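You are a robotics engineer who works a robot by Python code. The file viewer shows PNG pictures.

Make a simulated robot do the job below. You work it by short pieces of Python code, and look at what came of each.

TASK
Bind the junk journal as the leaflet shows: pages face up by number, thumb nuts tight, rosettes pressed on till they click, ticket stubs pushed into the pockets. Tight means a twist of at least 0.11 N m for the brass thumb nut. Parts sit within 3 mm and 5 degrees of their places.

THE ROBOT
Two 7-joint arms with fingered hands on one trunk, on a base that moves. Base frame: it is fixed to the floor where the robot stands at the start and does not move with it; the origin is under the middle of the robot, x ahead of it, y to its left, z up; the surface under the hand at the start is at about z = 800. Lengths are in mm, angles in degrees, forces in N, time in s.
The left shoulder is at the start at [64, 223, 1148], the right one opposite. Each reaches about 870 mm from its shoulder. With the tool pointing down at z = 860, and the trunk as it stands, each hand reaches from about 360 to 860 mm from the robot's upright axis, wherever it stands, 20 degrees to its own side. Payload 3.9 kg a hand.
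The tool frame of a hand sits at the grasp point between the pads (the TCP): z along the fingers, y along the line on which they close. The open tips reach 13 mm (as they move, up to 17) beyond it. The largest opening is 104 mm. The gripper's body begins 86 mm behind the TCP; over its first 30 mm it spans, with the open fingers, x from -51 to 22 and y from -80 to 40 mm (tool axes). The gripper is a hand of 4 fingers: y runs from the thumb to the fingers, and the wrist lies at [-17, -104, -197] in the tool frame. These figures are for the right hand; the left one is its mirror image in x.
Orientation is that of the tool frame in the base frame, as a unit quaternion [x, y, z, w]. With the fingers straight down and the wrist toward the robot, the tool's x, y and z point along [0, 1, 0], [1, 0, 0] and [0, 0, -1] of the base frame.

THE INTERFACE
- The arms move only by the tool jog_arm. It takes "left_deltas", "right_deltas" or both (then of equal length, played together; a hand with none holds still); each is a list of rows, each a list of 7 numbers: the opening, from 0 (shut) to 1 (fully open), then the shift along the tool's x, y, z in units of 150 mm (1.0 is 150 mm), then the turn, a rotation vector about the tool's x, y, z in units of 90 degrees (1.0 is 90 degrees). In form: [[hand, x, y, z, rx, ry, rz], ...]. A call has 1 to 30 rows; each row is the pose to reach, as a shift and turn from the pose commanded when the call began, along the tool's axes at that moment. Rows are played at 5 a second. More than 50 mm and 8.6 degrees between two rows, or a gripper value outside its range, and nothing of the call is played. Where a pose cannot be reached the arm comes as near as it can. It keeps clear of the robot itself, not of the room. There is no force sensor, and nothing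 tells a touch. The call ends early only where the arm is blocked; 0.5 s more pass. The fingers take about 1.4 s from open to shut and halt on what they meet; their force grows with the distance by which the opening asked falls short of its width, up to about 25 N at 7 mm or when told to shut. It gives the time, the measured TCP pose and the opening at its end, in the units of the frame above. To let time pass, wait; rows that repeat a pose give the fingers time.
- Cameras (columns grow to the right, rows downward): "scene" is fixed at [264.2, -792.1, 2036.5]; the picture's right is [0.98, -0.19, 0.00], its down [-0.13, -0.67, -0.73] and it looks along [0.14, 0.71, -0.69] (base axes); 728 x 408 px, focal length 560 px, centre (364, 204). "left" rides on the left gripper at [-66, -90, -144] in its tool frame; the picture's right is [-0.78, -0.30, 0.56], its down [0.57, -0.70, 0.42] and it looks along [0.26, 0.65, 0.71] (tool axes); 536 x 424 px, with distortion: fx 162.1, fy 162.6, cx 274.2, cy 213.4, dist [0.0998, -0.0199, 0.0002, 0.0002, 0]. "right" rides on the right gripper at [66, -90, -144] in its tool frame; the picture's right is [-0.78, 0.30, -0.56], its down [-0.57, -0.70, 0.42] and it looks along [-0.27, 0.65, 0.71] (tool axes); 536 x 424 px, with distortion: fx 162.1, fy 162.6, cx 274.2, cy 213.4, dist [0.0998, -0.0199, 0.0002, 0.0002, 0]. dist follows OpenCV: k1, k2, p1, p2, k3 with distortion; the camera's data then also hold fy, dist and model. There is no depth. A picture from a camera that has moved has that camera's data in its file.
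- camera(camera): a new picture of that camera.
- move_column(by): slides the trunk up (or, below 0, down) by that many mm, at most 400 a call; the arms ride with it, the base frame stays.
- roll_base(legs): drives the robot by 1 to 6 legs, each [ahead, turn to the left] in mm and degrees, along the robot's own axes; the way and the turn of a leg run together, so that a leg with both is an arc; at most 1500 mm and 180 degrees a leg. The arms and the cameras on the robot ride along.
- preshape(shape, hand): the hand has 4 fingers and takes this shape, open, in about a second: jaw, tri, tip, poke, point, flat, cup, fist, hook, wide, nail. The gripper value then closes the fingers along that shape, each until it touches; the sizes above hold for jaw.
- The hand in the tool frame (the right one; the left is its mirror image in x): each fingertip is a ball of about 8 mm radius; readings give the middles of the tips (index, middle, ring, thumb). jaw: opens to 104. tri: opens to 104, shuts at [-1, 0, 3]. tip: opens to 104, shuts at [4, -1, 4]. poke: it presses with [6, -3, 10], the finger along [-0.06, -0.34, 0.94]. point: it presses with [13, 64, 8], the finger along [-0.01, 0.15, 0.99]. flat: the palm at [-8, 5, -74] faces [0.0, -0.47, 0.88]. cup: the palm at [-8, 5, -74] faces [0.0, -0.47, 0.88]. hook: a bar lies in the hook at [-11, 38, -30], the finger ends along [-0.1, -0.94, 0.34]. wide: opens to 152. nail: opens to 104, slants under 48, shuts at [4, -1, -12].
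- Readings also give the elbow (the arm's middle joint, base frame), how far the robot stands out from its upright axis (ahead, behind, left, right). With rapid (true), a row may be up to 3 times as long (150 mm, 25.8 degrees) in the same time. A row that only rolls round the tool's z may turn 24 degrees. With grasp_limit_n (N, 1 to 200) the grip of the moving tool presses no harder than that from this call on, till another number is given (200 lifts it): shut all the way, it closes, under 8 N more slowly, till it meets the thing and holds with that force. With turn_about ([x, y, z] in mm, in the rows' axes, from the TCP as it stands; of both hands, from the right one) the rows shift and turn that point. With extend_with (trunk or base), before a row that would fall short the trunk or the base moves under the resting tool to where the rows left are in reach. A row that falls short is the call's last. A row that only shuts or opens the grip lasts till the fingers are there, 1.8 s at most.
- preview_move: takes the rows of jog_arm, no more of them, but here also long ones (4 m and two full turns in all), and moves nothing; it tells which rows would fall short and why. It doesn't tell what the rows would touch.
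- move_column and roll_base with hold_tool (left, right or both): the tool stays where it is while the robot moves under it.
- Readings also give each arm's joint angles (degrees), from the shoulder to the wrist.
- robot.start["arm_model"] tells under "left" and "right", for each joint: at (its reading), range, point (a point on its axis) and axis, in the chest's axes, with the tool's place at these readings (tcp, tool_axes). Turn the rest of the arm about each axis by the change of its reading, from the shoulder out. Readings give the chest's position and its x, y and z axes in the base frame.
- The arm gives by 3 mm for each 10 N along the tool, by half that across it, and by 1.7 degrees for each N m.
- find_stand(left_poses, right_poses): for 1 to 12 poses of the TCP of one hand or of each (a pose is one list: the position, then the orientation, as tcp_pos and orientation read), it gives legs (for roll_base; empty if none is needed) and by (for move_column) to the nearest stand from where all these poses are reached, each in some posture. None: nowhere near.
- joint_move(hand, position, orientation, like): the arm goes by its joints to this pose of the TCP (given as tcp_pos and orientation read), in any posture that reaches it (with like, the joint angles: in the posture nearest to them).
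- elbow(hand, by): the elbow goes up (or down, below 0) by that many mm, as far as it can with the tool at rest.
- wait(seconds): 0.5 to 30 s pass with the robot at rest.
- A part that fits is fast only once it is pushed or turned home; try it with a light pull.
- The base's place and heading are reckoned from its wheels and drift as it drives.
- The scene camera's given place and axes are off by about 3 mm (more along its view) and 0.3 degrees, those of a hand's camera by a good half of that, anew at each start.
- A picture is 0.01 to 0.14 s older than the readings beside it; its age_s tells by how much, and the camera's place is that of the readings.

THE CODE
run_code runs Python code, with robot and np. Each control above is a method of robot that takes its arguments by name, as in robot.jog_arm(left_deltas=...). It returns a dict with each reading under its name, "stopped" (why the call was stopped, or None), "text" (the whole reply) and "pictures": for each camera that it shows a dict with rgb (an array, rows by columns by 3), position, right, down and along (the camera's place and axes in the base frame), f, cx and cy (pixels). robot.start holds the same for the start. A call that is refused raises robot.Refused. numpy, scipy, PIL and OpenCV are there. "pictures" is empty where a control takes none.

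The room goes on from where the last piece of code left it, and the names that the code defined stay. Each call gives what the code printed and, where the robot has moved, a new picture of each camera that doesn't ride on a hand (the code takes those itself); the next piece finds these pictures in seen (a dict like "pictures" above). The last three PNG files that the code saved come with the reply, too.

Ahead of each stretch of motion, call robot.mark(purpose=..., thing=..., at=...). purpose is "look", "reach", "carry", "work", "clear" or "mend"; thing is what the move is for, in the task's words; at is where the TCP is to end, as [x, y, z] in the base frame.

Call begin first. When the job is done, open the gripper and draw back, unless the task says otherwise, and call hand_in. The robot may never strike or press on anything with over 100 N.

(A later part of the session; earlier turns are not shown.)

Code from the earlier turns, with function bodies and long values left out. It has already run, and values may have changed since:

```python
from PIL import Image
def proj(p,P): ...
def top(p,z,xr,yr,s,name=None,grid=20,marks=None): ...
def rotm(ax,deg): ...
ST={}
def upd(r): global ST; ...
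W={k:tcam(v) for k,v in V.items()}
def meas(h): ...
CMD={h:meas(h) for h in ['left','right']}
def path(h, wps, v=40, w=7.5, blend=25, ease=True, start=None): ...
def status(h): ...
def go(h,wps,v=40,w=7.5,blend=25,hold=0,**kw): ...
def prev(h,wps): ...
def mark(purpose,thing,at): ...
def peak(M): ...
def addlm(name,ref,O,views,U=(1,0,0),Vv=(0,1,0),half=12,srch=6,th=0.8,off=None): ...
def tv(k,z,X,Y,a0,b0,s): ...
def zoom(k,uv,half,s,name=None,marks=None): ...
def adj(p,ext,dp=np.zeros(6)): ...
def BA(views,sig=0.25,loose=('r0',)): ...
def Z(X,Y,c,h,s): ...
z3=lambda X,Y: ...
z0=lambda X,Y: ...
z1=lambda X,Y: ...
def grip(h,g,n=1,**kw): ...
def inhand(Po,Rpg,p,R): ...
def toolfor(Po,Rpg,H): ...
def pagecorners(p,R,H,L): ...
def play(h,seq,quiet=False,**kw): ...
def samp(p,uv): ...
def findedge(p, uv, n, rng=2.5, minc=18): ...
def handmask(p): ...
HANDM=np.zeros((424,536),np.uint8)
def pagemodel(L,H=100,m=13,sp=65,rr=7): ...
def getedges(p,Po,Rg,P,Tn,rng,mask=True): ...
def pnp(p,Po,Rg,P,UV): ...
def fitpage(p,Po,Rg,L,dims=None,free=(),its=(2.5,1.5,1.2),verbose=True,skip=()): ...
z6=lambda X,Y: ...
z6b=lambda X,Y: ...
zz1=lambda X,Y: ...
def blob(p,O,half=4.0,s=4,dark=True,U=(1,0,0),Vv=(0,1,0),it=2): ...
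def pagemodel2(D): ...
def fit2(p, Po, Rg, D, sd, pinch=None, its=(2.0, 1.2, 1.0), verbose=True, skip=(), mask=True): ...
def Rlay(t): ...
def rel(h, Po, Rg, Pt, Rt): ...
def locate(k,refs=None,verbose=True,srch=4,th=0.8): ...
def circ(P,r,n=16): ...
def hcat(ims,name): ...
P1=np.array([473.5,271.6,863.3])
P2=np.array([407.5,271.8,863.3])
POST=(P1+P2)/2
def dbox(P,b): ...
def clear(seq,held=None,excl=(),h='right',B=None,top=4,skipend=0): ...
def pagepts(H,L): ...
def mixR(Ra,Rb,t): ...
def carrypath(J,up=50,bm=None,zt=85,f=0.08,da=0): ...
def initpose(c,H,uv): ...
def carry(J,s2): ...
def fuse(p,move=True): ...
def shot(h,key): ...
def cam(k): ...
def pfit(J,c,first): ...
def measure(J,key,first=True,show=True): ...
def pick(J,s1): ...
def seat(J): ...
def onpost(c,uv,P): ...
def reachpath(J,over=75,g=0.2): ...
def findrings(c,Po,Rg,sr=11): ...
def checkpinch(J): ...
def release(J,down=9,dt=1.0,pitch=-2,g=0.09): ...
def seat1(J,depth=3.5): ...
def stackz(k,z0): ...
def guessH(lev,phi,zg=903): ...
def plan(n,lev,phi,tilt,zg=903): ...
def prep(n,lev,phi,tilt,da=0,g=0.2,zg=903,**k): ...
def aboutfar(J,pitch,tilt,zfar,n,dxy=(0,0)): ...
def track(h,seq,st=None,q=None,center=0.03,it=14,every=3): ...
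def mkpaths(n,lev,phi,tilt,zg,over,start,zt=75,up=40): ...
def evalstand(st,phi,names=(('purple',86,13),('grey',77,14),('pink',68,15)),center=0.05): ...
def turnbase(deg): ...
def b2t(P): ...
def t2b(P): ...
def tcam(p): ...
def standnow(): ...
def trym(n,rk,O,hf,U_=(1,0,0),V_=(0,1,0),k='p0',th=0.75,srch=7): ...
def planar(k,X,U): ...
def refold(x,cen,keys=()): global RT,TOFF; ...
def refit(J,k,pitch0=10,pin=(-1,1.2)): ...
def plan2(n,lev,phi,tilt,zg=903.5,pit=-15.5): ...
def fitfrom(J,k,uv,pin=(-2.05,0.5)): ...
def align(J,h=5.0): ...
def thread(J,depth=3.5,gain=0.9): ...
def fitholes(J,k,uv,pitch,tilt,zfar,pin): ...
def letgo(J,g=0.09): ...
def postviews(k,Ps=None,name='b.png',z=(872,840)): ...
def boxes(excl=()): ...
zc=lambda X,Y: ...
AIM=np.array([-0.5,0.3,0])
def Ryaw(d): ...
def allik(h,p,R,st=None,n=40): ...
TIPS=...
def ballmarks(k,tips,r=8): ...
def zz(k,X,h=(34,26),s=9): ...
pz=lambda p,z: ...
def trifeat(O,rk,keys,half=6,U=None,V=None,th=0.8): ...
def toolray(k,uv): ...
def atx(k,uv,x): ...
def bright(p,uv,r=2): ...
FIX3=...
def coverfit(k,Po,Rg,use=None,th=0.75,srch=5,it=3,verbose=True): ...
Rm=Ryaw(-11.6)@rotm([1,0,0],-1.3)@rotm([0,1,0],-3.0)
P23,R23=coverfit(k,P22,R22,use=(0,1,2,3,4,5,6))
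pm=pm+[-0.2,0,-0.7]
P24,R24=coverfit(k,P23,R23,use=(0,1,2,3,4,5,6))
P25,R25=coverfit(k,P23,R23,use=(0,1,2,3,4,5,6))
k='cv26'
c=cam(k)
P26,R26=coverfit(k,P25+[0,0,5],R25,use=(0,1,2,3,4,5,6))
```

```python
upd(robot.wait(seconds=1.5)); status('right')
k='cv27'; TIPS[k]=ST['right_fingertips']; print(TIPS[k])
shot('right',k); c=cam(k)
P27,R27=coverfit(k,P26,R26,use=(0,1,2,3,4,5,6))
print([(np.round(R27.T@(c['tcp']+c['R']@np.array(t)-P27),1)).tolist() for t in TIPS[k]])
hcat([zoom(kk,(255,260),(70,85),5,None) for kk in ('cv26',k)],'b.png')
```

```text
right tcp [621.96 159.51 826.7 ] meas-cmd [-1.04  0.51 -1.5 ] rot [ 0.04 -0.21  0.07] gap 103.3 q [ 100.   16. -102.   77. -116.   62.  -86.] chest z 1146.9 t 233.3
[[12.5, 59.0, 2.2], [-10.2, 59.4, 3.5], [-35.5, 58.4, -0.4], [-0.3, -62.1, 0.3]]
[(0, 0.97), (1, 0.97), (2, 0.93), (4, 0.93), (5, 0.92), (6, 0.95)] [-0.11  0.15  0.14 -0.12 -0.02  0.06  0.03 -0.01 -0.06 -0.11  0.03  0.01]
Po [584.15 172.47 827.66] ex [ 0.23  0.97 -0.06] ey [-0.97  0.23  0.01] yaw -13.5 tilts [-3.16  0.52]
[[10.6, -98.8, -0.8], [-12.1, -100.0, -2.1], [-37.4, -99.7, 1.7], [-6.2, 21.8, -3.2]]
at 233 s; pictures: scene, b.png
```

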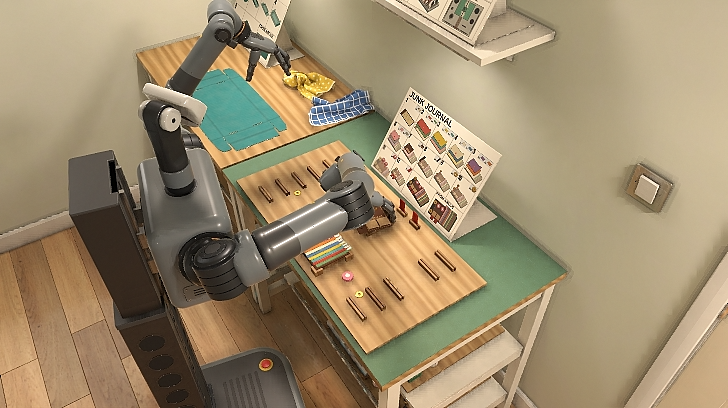

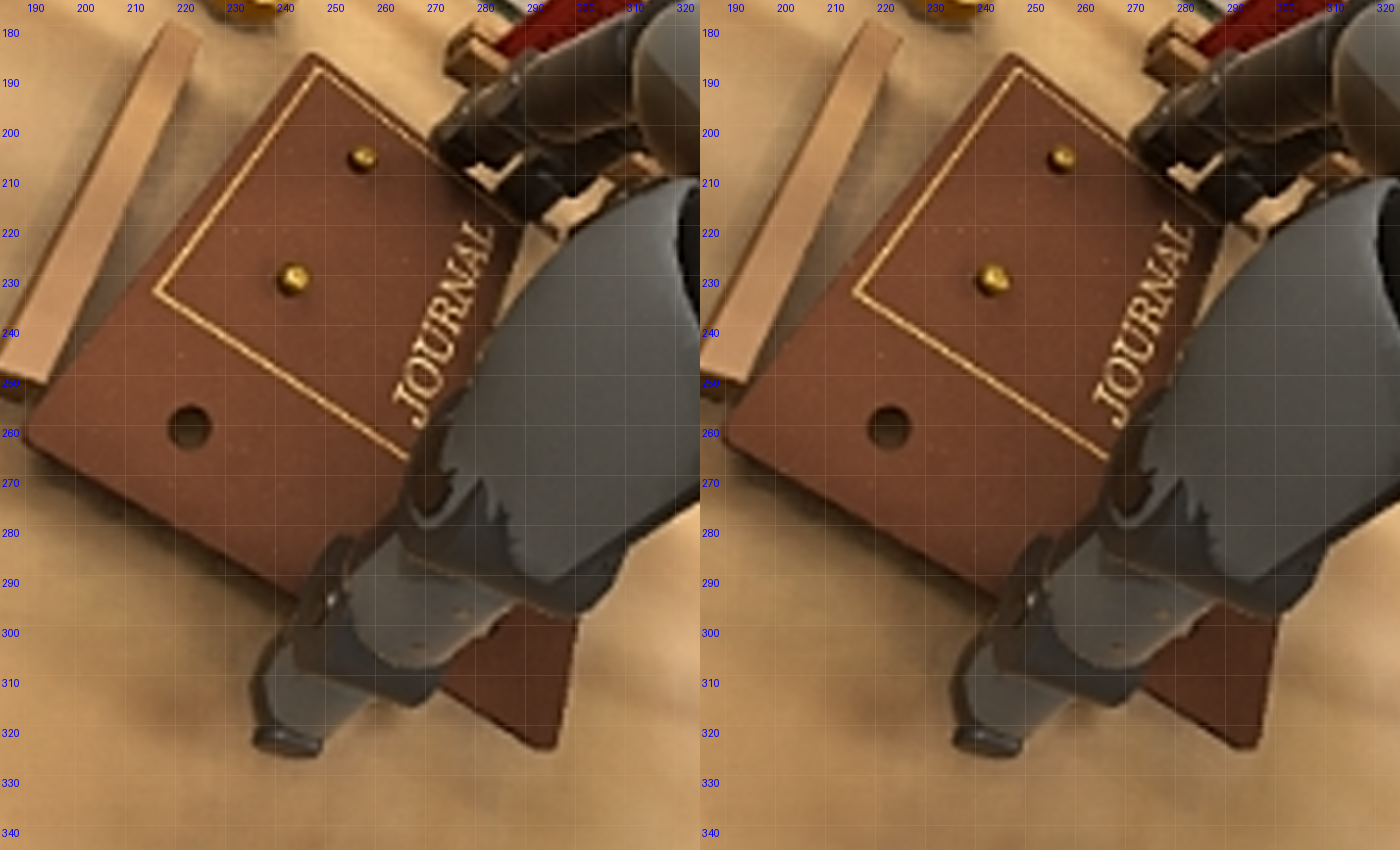

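```python
go('right',[(pm+[0,0,16],Rm,0.688)],v=3)
k='cv28'; TIPS[k]=ST['right_fingertips']; print(TIPS[k])
shot('right',k); c=cam(k)
P28,R28=coverfit(k,P27+[0,0,10],R27,use=(0,1,2,3,4,5,6))
print([(np.round(R28.T@(c['tcp']+c['R']@np.array(t)-P28),1)).tolist() for t in TIPS[k]])
hcat([zoom(kk,(255,260),(70,85),5,None) for kk in ('cv27',k)],'b.png')
```

```text
right tcp [623.05 158.5  838.7 ] meas-cmd [ 0.05 -0.5   0.5 ] rot [ 0.04 -0.21  0.07] gap 103.3 q [ 101.   16. -102.   78. -115.   63.  -87.] chest z 1146.9 t 234.5
[[12.5, 59.0, 2.2], [-10.2, 59.4, 3.5], [-35.5, 58.4, -0.4], [-0.3, -62.1, 0.3]]
[(0, 0.97), (1, 0.97), (2, 0.9), (4, 0.93), (5, 0.93), (6, 0.95)] [-0.09 -0.02  0.13  0.02 -0.09 -0.03  0.03  0.05 -0.05 -0.06  0.07  0.04]
Po [584.87 172.3  838.62] ex [ 0.23  0.97 -0.06] ey [-0.97  0.23  0.  ] yaw -13.43 tilts [-3.15  0.27]
[[10.6, -98.8, -0.8], [-12.0, -100.0, -2.2], [-37.4, -99.7, 1.6], [-6.1, 21.8, -2.9]]
at 235 s; pictures: scene, b.png
```

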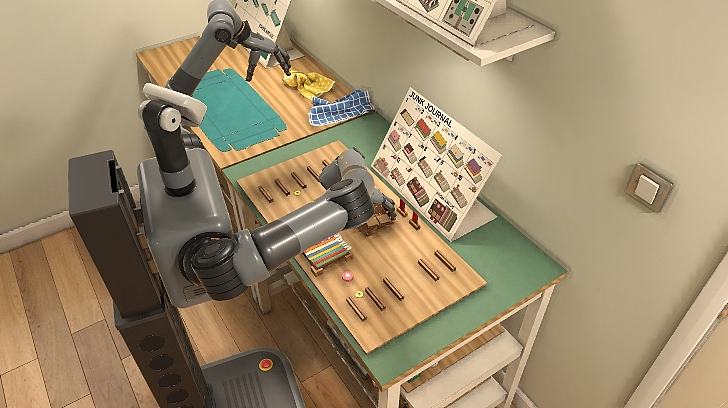

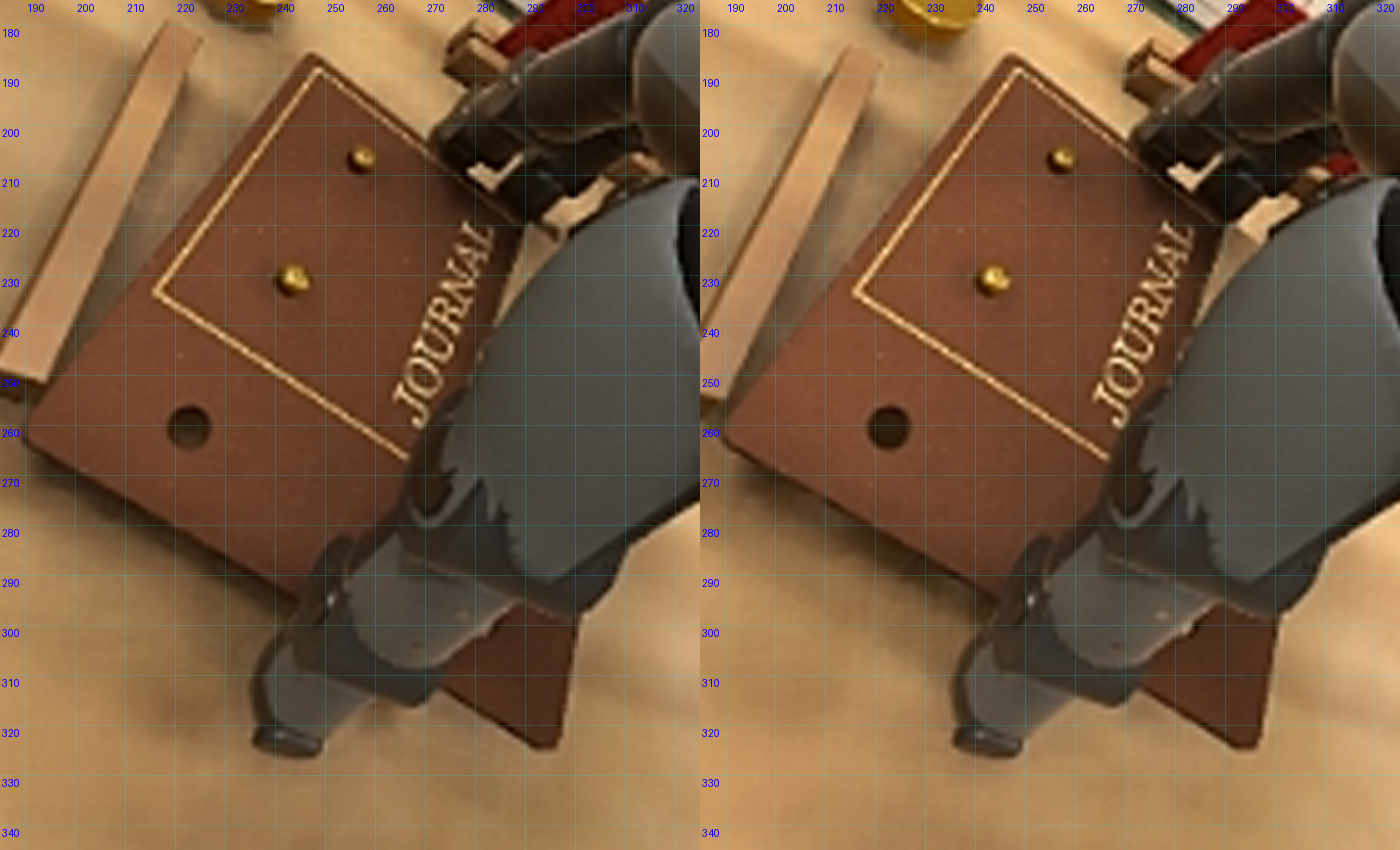

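```python
c=cam('cv28'); HC=inhand(P28,R28,c['tcp'],c['R']); print(HC)
RCT=rotm([0,0,1],-0.2)@np.eye(3)
print(P1,P2,POST,AIM)
Pt=np.array([440.2,272.0,871.5])
pt,Rt_=toolfor(Pt,RCT,HC); print(pt,Rt_)
p0=CMD['right'][0]
mid=np.array([575,175,884.])
seq=path('right',[(p0+[-8,3,34],mixR(Rm,Rt_,0.05),0.688),(mid,mixR(Rm,Rt_,0.3),0.688),(pt+[0,0,14],Rt_,0.688),(pt,Rt_,0.688)],v=17,w=6,blend=12)
print(len(seq))
r=prev('right',seq[:30])
X=np.array([[55,13,-2.5],[55,-92,-2.5],[-55,13,-2.5],[-55,-92,-2.5]])@HC[1].T+HC[0]
for s in seq: print(np.round(s[0]),np.round((X@s[1].T+s[0])[:,2].min()),np.round(s[0]+s[1]@np.array([0,-62,8])))
```

```text
(array([  5.08, -40.02,  -1.83]), array([[ 1.  ,  0.03,  0.  ],
       [ 0.03, -1.  ,  0.03],
       [ 0.01, -0.03, -1.  ]]))
[473.5 271.6 863.3] [407.5 271.8 863.3] [440.5 271.7 863.3] [-0.5  0.3  0. ]
[436.28 231.81 870.95] [[ 1.    0.03  0.01]
 [ 0.03 -1.   -0.03]
 [ 0.    0.03 -1.  ]]
16
every row is in reach
right fingertips at the last pose, as now bent (base frame): [[349.0, 334.0, 871.0], [328.0, 326.0, 870.0], [306.0, 316.0, 873.0], [288.0, 440.0, 868.0]]
[621. 160. 848.] 842.0 [560. 173. 838.]
[617. 161. 864.] 858.0 [557. 177. 854.]
[607. 165. 875.] 869.0 [548. 185. 865.]
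[594. 169. 878.] 873.0 [538. 195. 868.]
[582. 173. 882.] 877.0 [529. 204. 872.]
[569. 178. 884.] 879.0 [519. 214. 874.]
[554. 184. 884.] 880.0 [509. 225. 874.]
[539. 190. 884.] 880.0 [498. 236. 874.]
[524. 196. 884.] 881.0 [488. 246. 874.]
[509. 202. 884.] 881.0 [478. 256. 874.]
[494. 208. 885.] 881.0 [469. 265. 874.]
[479. 214. 885.] 882.0 [459. 273. 874.]
[464. 221. 885.] 882.0 [451. 281. 875.]
[449. 227. 885.] 883.0 [442. 288. 875.]
[436. 232. 878.] 876.0 [435. 293. 868.]
[436. 232. 871.] 869.0 [435. 293. 861.]
at 235 s; pictures: scene
```

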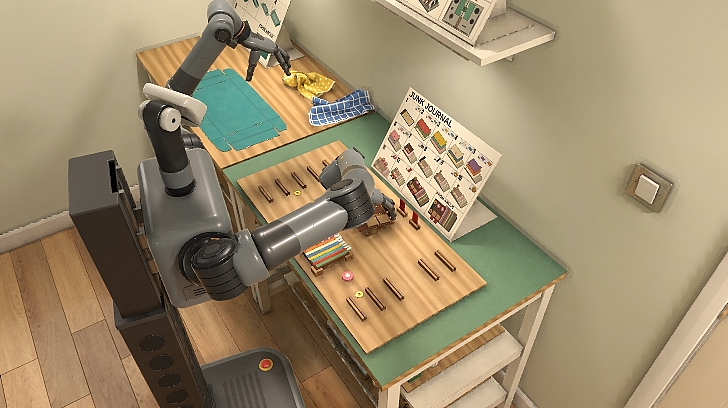

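```python
mark('carry','front cover',pt)
seq=path('right',[(p0+[-8,3,34],mixR(Rm,Rt_,0.05),0.688),(mid,mixR(Rm,Rt_,0.3),0.688),(pt+[0,0,14],Rt_,0.688),(pt+[0,0,1],Rt_,0.688)],v=14,w=5,blend=12)
play('right',seq)
k='cv29'; TIPS[k]=ST['right_fingertips']; print(TIPS[k])
shot('right',k); c=cam(k)
P29,R29=coverfit(k,c['tcp']+c['R']@HC[0],c['R']@HC[1],use=(0,1,2,3,4,5,6))
print([(np.round(R29.T@(c['tcp']+c['R']@np.array(t)-P29),1)).tolist() for t in TIPS[k]])
Image.fromarray(W[k]['rgb'].astype(np.uint8)).resize((1072,848),Image.LANCZOS).save('a.png')
zoom(k,(235,270),(80,80),6,'b.png')
```

```text
right tcp [436.37 232.86 872.  ] meas-cmd [0.09 1.04 0.05] rot [-0.22  0.44 -0.14] gap 103.3 q [104.  -7. -93.  66. -84. 108. -14.] chest z 1140.9 t 238.8
[[12.5, 59.0, 2.2], [-10.2, 59.4, 3.5], [-35.5, 58.4, -0.4], [-0.3, -62.1, 0.3]]
[(0, 0.92), (1, 0.98), (2, 0.81), (4, 0.94), (5, 0.89), (6, 0.94)] [-0.13 -0.04  0.22  0.04 -0.21 -0.09 -0.03  0.03 -0.04 -0.06  0.17  0.12]
Po [440.6  273.58 872.67] ex [ 1.   -0.01 -0.02] ey [ 0.01  1.   -0.  ] yaw -90.45 tilts [-0.87 -0.08]
[[10.7, -98.9, -0.7], [-11.9, -100.2, -2.2], [-37.3, -99.9, 1.3], [-6.2, 21.7, -3.1]]
at 239 s; pictures: scene, a.png, b.png
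```

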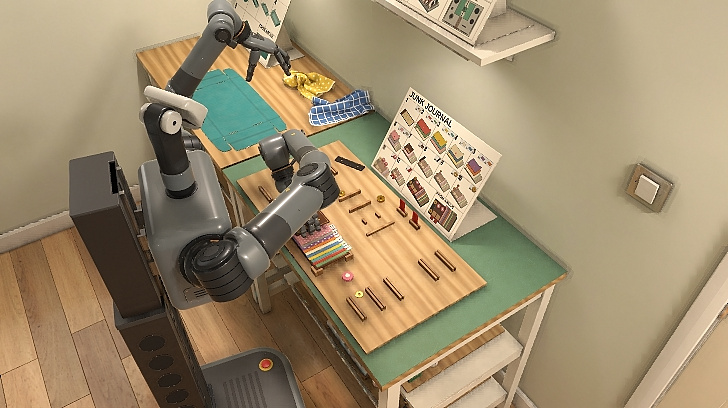

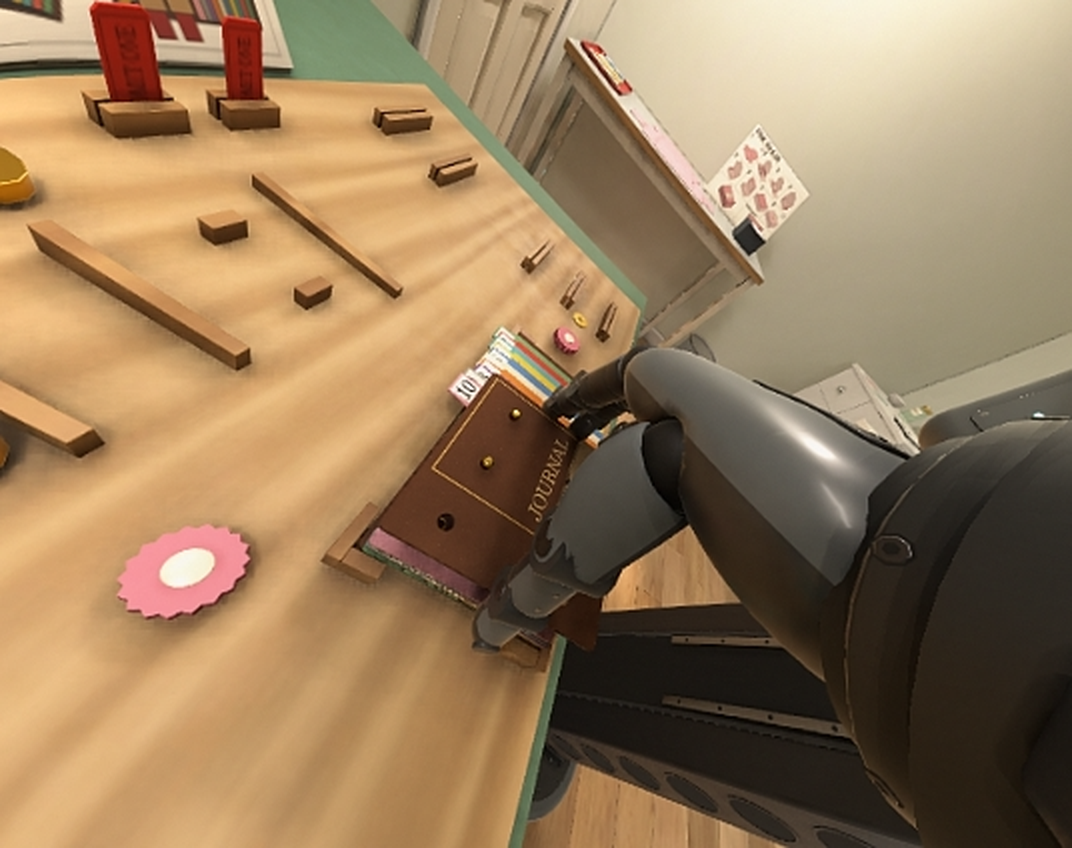

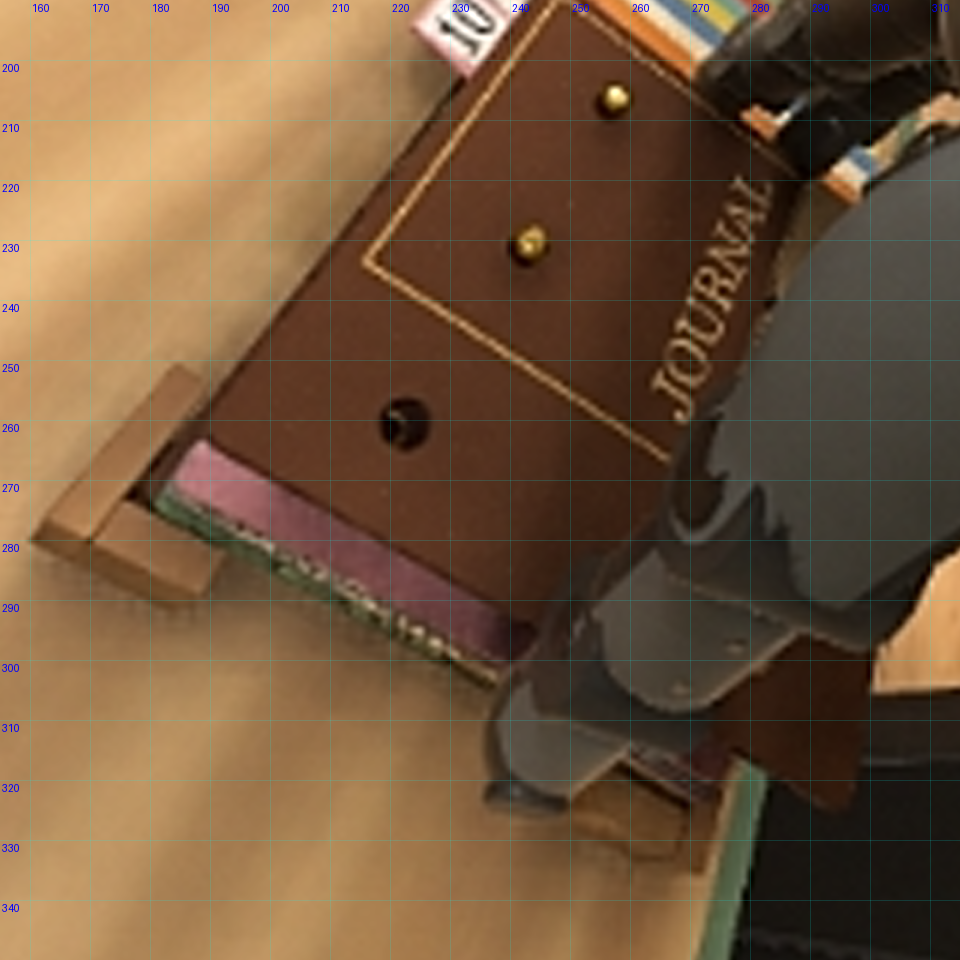

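```python
Image.fromarray(W['pink5']['rgb'].astype(np.uint8)).resize((1072,848),Image.LANCZOS).save('a.png')
hcat([top(cam(kk),828,(380,520),(255,305),6) for kk in ('pink5','cv29')]+[top(cam(kk),844.5,(380,520),(255,305),6) for kk in ('pink5','cv29')],'b.png')
postviews('pink5',[np.array([473.0,271.9,863.3]),np.array([407.2,272.0,863.3])],'c.png')
```

```text
u [0.45 0.89 0.  ] elev 49.4
u [0.33 0.94 0.  ] elev 40.4
at 239 s; pictures: a.png, b.png, c.png
```

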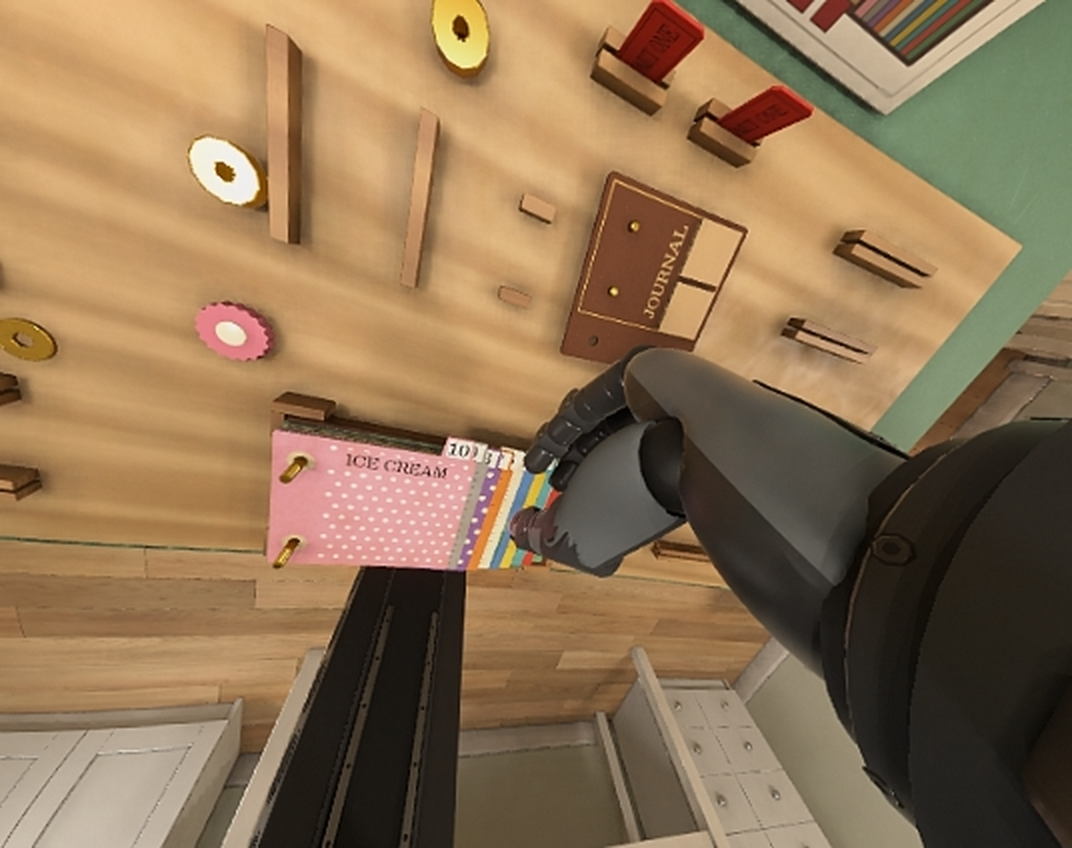

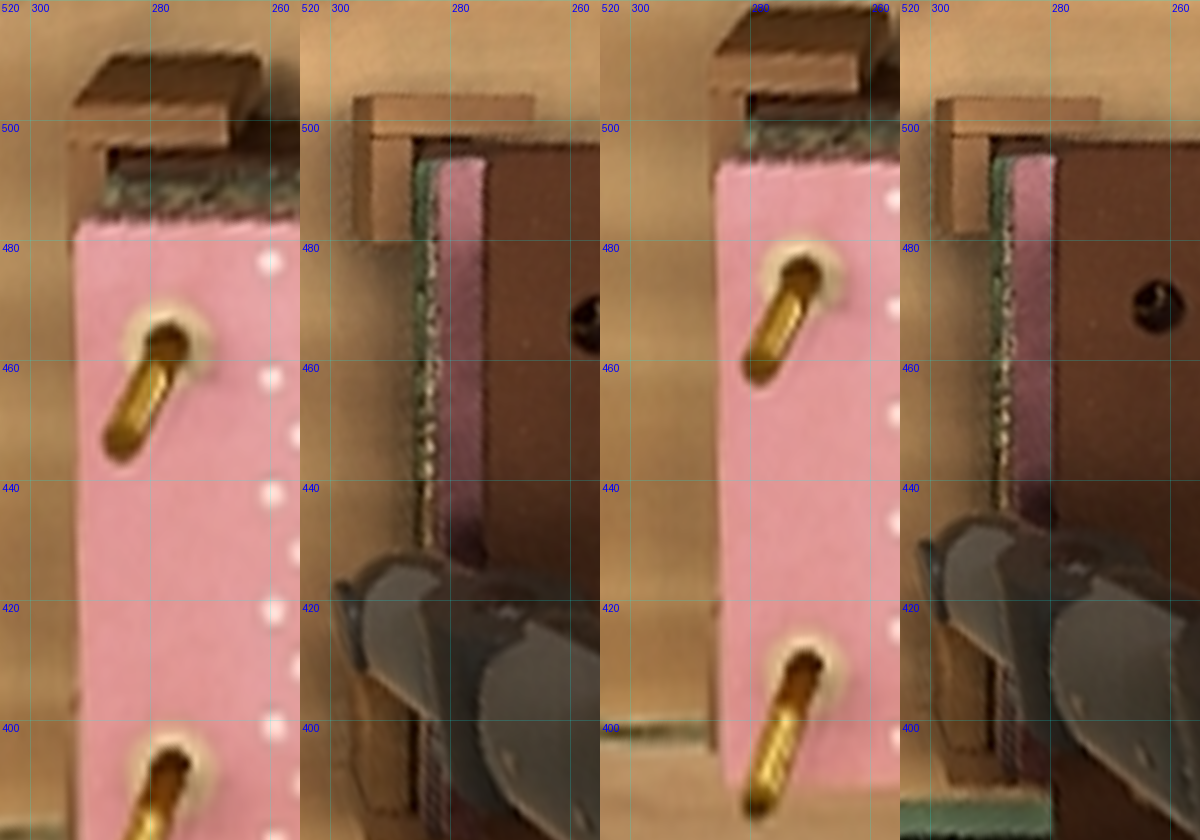

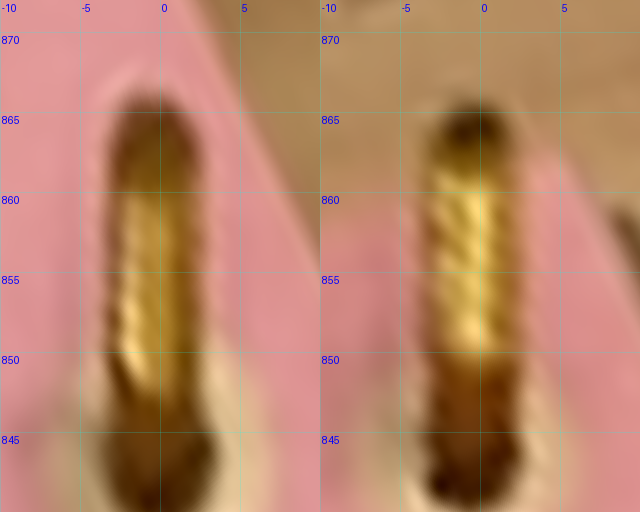

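```python
pn,Rn=rel('right',P29,R29,[441.3,272.3,867.8],np.eye(3))
go('right',[(pn,Rn,0.688)],v=3,hold=1)
k='cv30'; shot('right',k); c=cam(k)
P30,R30=coverfit(k,c['tcp']+c['R']@HC[0],c['R']@HC[1],use=(0,1,2,3,4,5,6))
def ring(c,O,r,n=24): th=np.linspace(0,2*np.pi,n,endpoint=False); return list(proj(c,np.asarray(O,float)+r*np.c_[np.cos(th),np.sin(th),0*th]))
ims=[]
for kk,P_,R_ in (('cv29',P29,R29),('cv30',P30,R30)):
    cc=cam(kk); h=P_+R_@np.array([33,0,0.]); print(h)
    p=dict(cc); p['rgb']=np.clip(255*(cc['rgb']/255.)**0.55,0,255)
    ims.append(top(p,863.3,(463,485),(259,281),24,None,2))
    ims.append(top(p,844.5,(430,505),(270,300),7,None,5))
hcat(ims,'a.png')
```

```text
right tcp [437.23 232.06 866.4 ] meas-cmd [-0.08  1.56 -0.56] rot [ 0.1   0.32 -0.1 ] gap 103.3 q [104.  -7. -93.  67. -84. 107. -14.] chest z 1141.2 t 239.8
[(0, 0.89), (1, 0.84), (2, 0.78), (4, 0.94), (5, 0.87), (6, 0.94)] [-0.05  0.21  0.1  -0.16 -0.05  0.05 -0.04 -0.09 -0.09 -0.12  0.13  0.1 ]
Po [440.55 271.9  866.45] ex [ 1.  0. -0.] ey [-0.  1.  0.] yaw -89.9 tilts [-0.04  0.12]
[473.6  273.32 872.17]
[473.55 271.96 866.43]
at 240 s; pictures: scene, a.png
```

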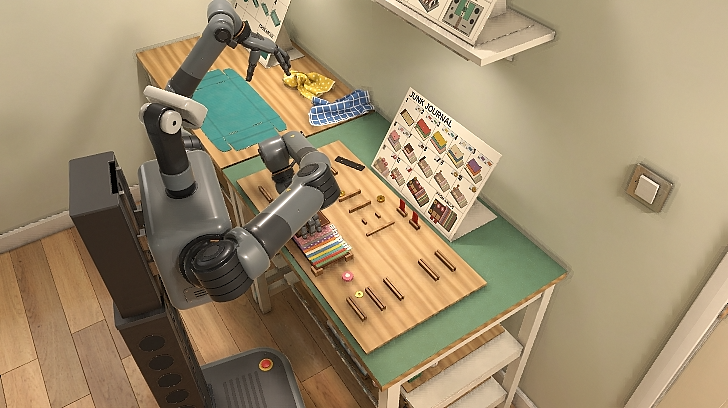

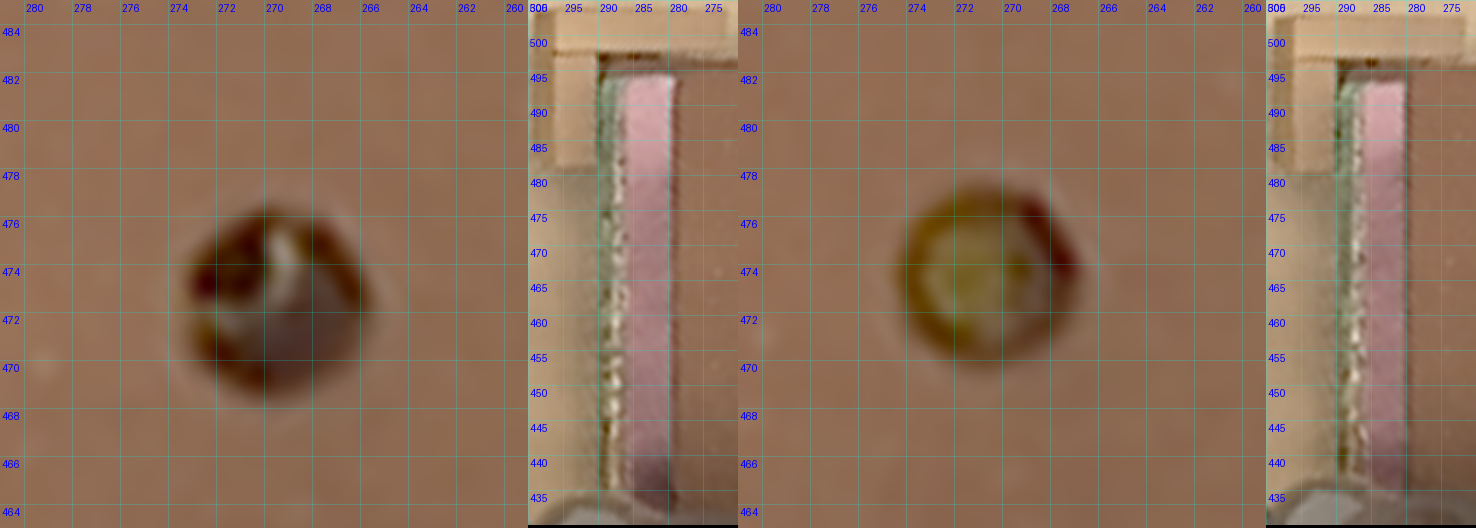

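```python
Pa=P30+[0.35,0.1,0]; Ra_=rotm([0,0,1],-0.15)
pn,Rn=rel('right',P30,R30,Pa+[0,0,-7.5],Ra_)
go('right',[(pn,Rn,0.688)],v=2,hold=1)
k='cv31'; shot('right',k); c=cam(k); print(ST['right_fingertips'])
P31,R31=coverfit(k,c['tcp']+c['R']@HC[0],c['R']@HC[1],use=(1,2,3,4,5,6))
print(inhand(P31,R31,c['tcp'],c['R']))
hcat([zoom(kk,(245,265),(65,75),5,None) for kk in ('cv30',k)],'b.png')
```

```text
right tcp [438.57 232.15 859.1 ] meas-cmd [ 1.09  1.53 -0.44] rot [-0.04  0.17 -0.09] gap 103.3 q [104.  -7. -94.  66. -85. 107. -13.] chest z 1141.2 t 241.4
[[12.5, 59.0, 2.2], [-10.2, 59.4, 3.5], [-35.5, 58.4, -0.4], [-0.3, -62.1, 0.3]]
[(1, 0.85), (4, 0.94), (5, 0.87), (6, 0.95)] [ 0.    0.    0.04  0.05 -0.09 -0.1   0.05  0.05]
Po [441.59 271.55 859.66] ex [1.   0.   0.01] ey [-0.  1. -0.] yaw -89.75 tilts [ 0.55 -0.04]
(array([  4.59, -40.13,  -1.72]), array([[ 1.  ,  0.03,  0.01],
       [ 0.03, -1.  ,  0.03],
       [ 0.01, -0.03, -1.  ]]))
at 241 s; pictures: scene, b.png
```

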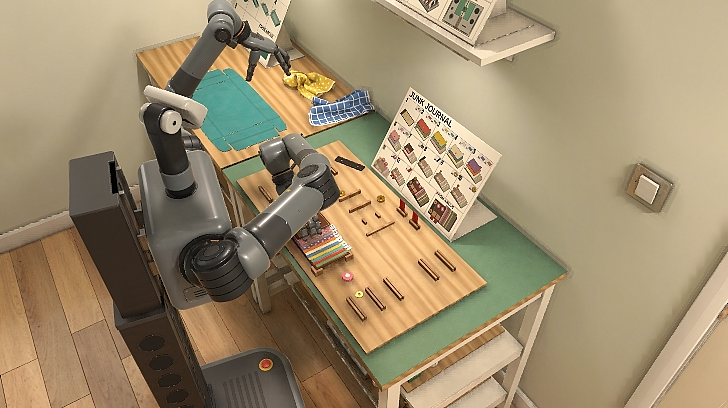

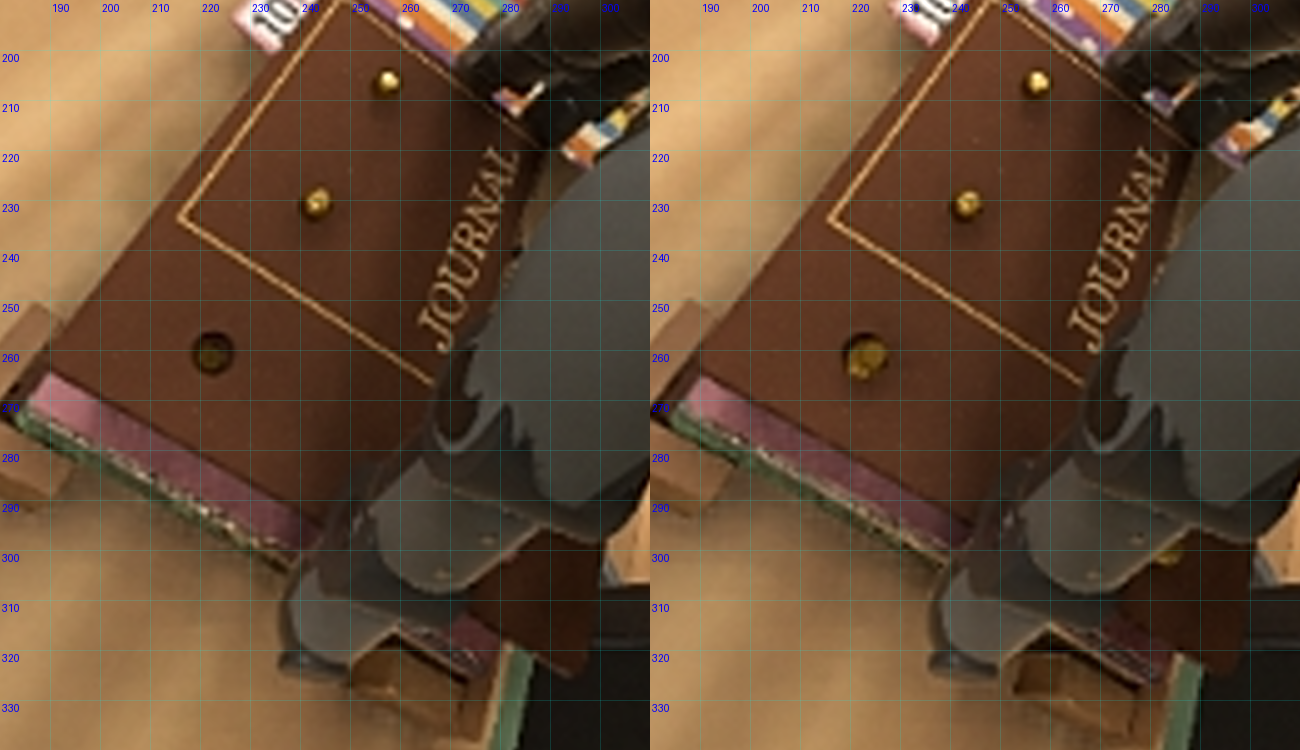

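```python
pn,Rn=rel('right',P30+[0.35,0.1,-7.5],Ra_,P30+[0.1,0.0,-15.0],rotm([1,0,0],-2.3)@Ra_)
print([np.round(pn+Rn@np.array(t),1) for t in TIPS['cv29']])
go('right',[(pn,Rn,0.688)],v=3,quiet=True)
mark('clear','front cover',pn+[0,0,45])
play('right',[(pn,Rn,0.73),(pn,Rn,0.77),(pn+[0,0,4],Rn,0.78),(pn+[0,0,18],Rn,0.78),(pn+[0,0,35],Rn,0.78),(pn+[0,0,45],Rn,0.78)])
k='cv32'; shot('right',k); c=cam(k)
P32,R32=coverfit(k,np.array([440.6,272,847.]),np.eye(3),use=(1,2,3,4,5,6,8))
Image.fromarray(W[k]['rgb'].astype(np.uint8)).resize((1072,848),Image.LANCZOS).save('a.png')
zoom(k,(225,270),(70,70),6,'b.png')
print({kk:v for kk,v in ST.items() if 'allow' in kk})
```

```text
[array([451.6, 172. , 856.1]), array([429. , 170.8, 854.4]), array([403.6, 171.2, 857.7]), array([435. , 292.4, 848.8])]
right tcp [435.9  231.21 899.7 ] meas-cmd [-1.34  0.64  1.  ] rot [ 0.21 -0.15 -0.08] gap 113.4 q [103.  -7. -88.  66. -88. 114. -13.] chest z 1149.0 t 245.4
[(1, 0.84), (2, 0.8), (3, 0.8), (4, 0.94), (5, 0.9), (6, 0.92)] [ 0.35 -1.35  0.34  0.57 -0.26  1.23 -0.24 -0.65 -0.19 -0.19  0.08  0.32]
Po [440.84 269.41 844.99] ex [ 1.   -0.02 -0.01] ey [0.02 1.   0.01] yaw -90.96 tilts [-0.83  0.65]
{"right joints allow a turn about the tool's z of": [190.0, -160.0]}
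at 245 s; pictures: scene, a.png, b.png
```

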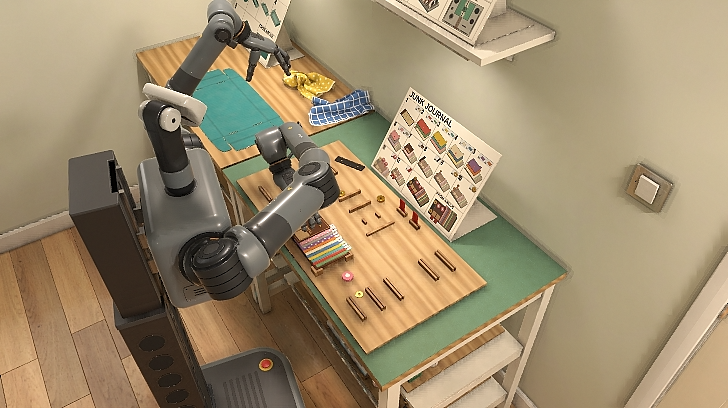

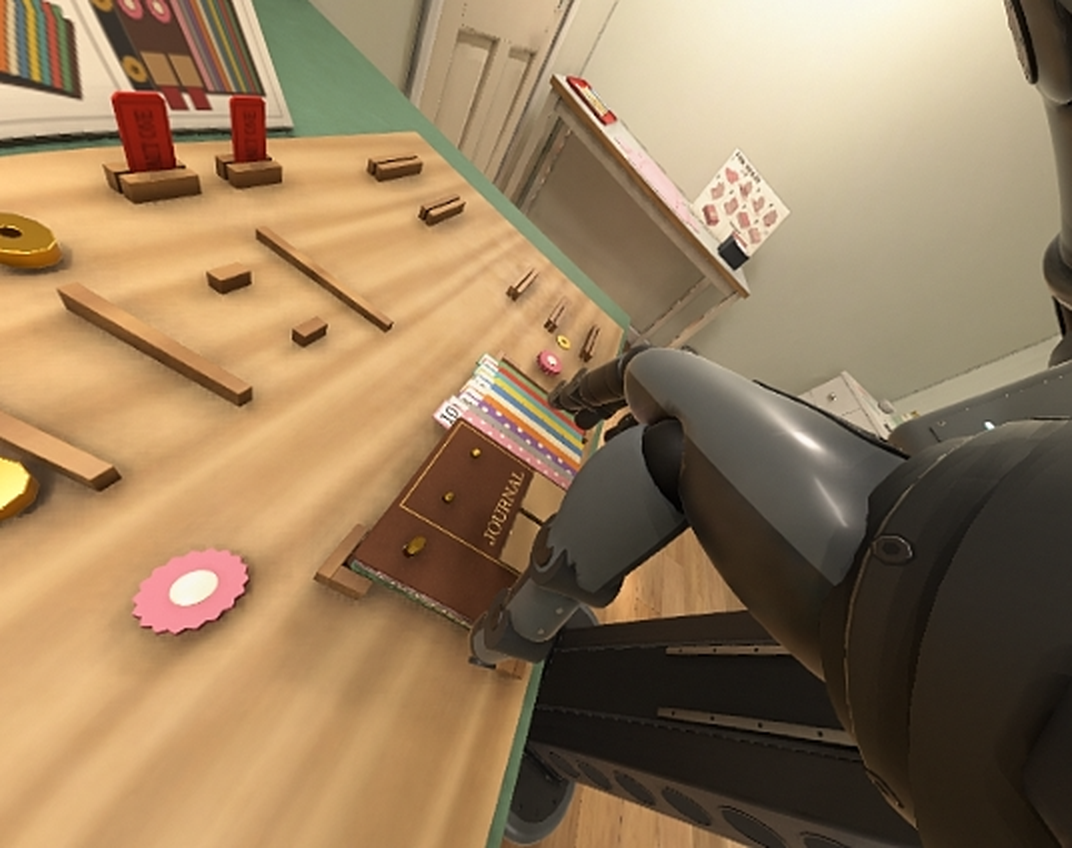

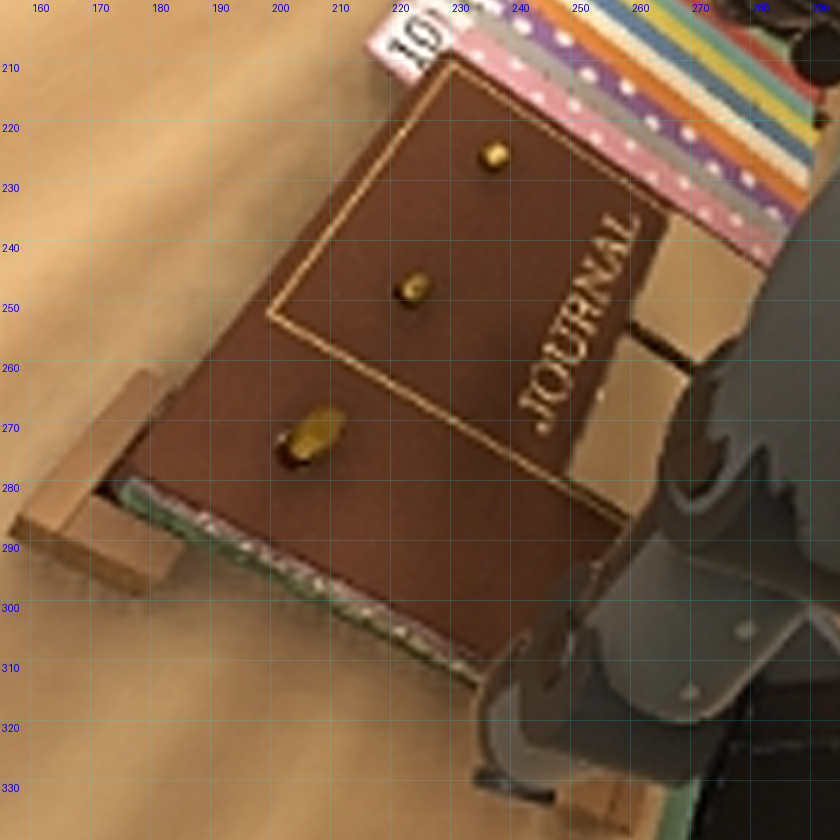

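```python
ks=[k for k in W if W[k].get('hand')=='right']
good=[]
for k in ks:
    c=cam(k); X=np.array([[700,483,814.],[745,385,814.]]); uv=proj(c,X); d=X-c['position']
    if (d@c['along']>30).all() and (uv>5).all() and (uv[:,0]<531).all() and (uv[:,1]<419).all() and not any(HANDM[int(v),int(u)] for u,v in uv): good.append(k); print(k,np.round(c['position']),np.round(np.linalg.norm(uv[0]-uv[1])))
hcat([top(cam(k),814,(670,780),(360,500),4) for k in ('cv21','cv28')],'a.png')
hcat([zoom('cv1',(300,70),(45,40),6),zoom('cv1',(278,135),(45,40),6),zoom('cv1',(220,95),(45,40),6)],'b.png')
```

```text
r1 [ 461.  302. 1212.] 48.0
r2 [ 540.  108. 1173.] 76.0
cream1 [ 386.  444. 1060.] 41.0
p0 [ 389.  -77. 1131.] 60.0
purple1 [ 386. -104. 1063.] 68.0
pink0 [ 325. -105. 1072.] 69.0
pink1 [ 325. -105. 1072.] 69.0
cv21 [540. 257. 969.] 170.0
at 245 s; pictures: a.png, b.png
```

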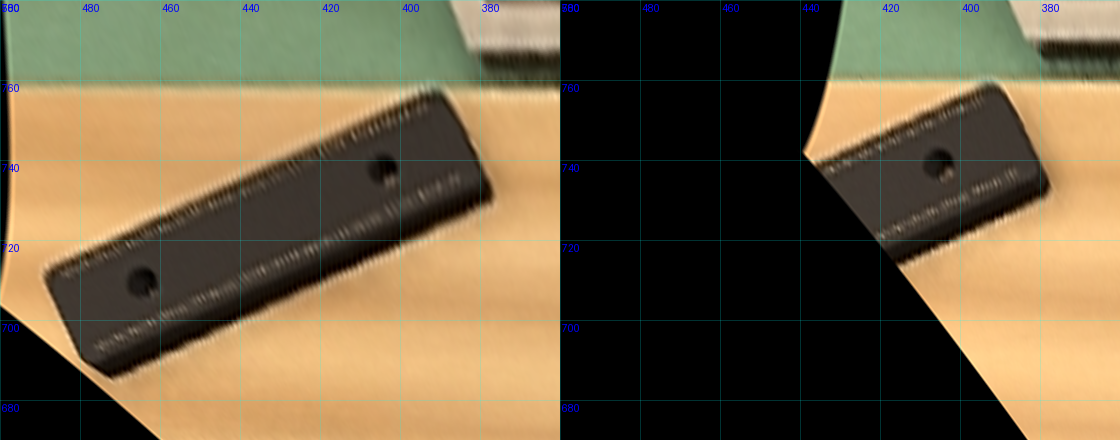

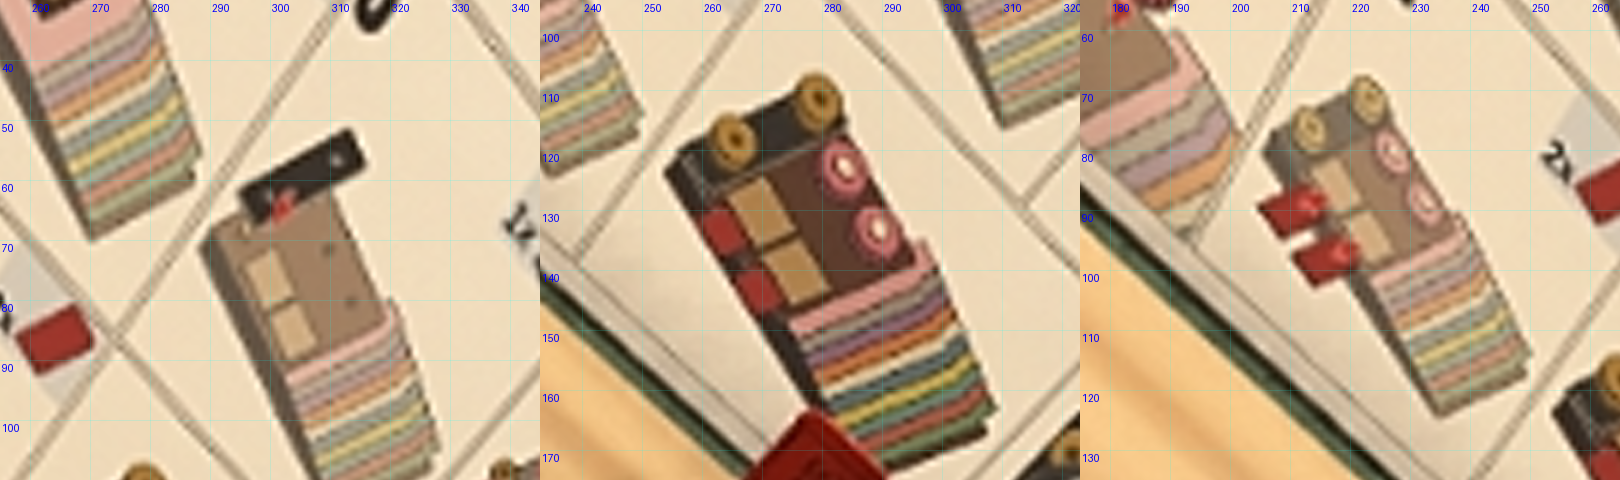

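```python
print(standnow()); print(ST['stands out'],ST['robot x, y, heading'],ST['trunk travel left (down, up)'])
print([ (j['range']) for j in robot.start['arm_model']['right']['joints']] if 'joints' in robot.start['arm_model']['right'] else robot.start['arm_model']['right'])
```

```text
(np.float64(67.01619657012705), np.float64(151.11491824657827), np.float64(-12.179609762253328), np.float64(1149.0))
[442.0, 242.0, 568.0, 302.0] [-1.8, 165.9, 10.6] [-598.0, 342.0]
{'at': [89.65, 48.15, -58.77, 105.49, -113.41, 93.55, -107.18], 'range': [[-66.0, 170.0], [-23.0, 147.0], [-147.0, 147.0], [2.0, 144.0], [-164.0, 164.0], [-115.0, 115.0], [-172.0, 172.0]], 'point': [[69.8, -153.7, 0.1], [90.4, -217.2, 19.6], [164.8, -260.0, 32.3], [351.5, -334.4, 70.3], [401.3, -237.8, 101.5], [400.2, 1.4, 118.7], [433.3, 1.4, 74.8]], 'axis': [[0.0, -0.9554, 0.2954], [-0.006, -0.2954, -0.9554], [0.8574, -0.4931, 0.1471], [-0.2617, -0.1717, 0.9498], [0.198, 0.9536, 0.227], [-0.7629, 0.2953, -0.5751], [0.602, 0.0001, -0.7985]], 'slides': [False, False, False, False, False, False, False], 'tcp': [504.7, 18.2, -77.8], 'tool_axes': [[-0.0001, 1.0, 0.0], [1.0, 0.0001, 0.0002], [0.0002, 0.0, -1.0]], 'A': array([[ 0.  , -0.96,  0.3 ],
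       [-0.01, -0.3 , -0.96],
       [ 0.86, -0.49,  0.15],
       [-0.26, -0.17,  0.95],
       [ 0.2 ,  0.95,  0.23],
       [-0.76,  0.3 , -0.58],
       [ 0.6 ,  0.  , -0.8 ]]), 'Pt': array([[  69.8, -153.7,    0.1],
       [  90.4, -217.2,   19.6],
       [ 164.8, -260. ,   32.3],
       [ 351.5, -334.4,   70.3],
       [ 401.3, -237.8,  101.5],
       [ 400.2,    1.4,  118.7],
       [ 433.3,    1.4,   74.8]]), 'rg': array([[ -66.,  170.],
       [ -23.,  147.],
       [-147.,  147.],
       [   2.,  144.],
       [-164.,  164.],
       [-115.,  115.],
       [-172.,  172.]])}
at 245 s; pictures: none, as the robot has not moved
```

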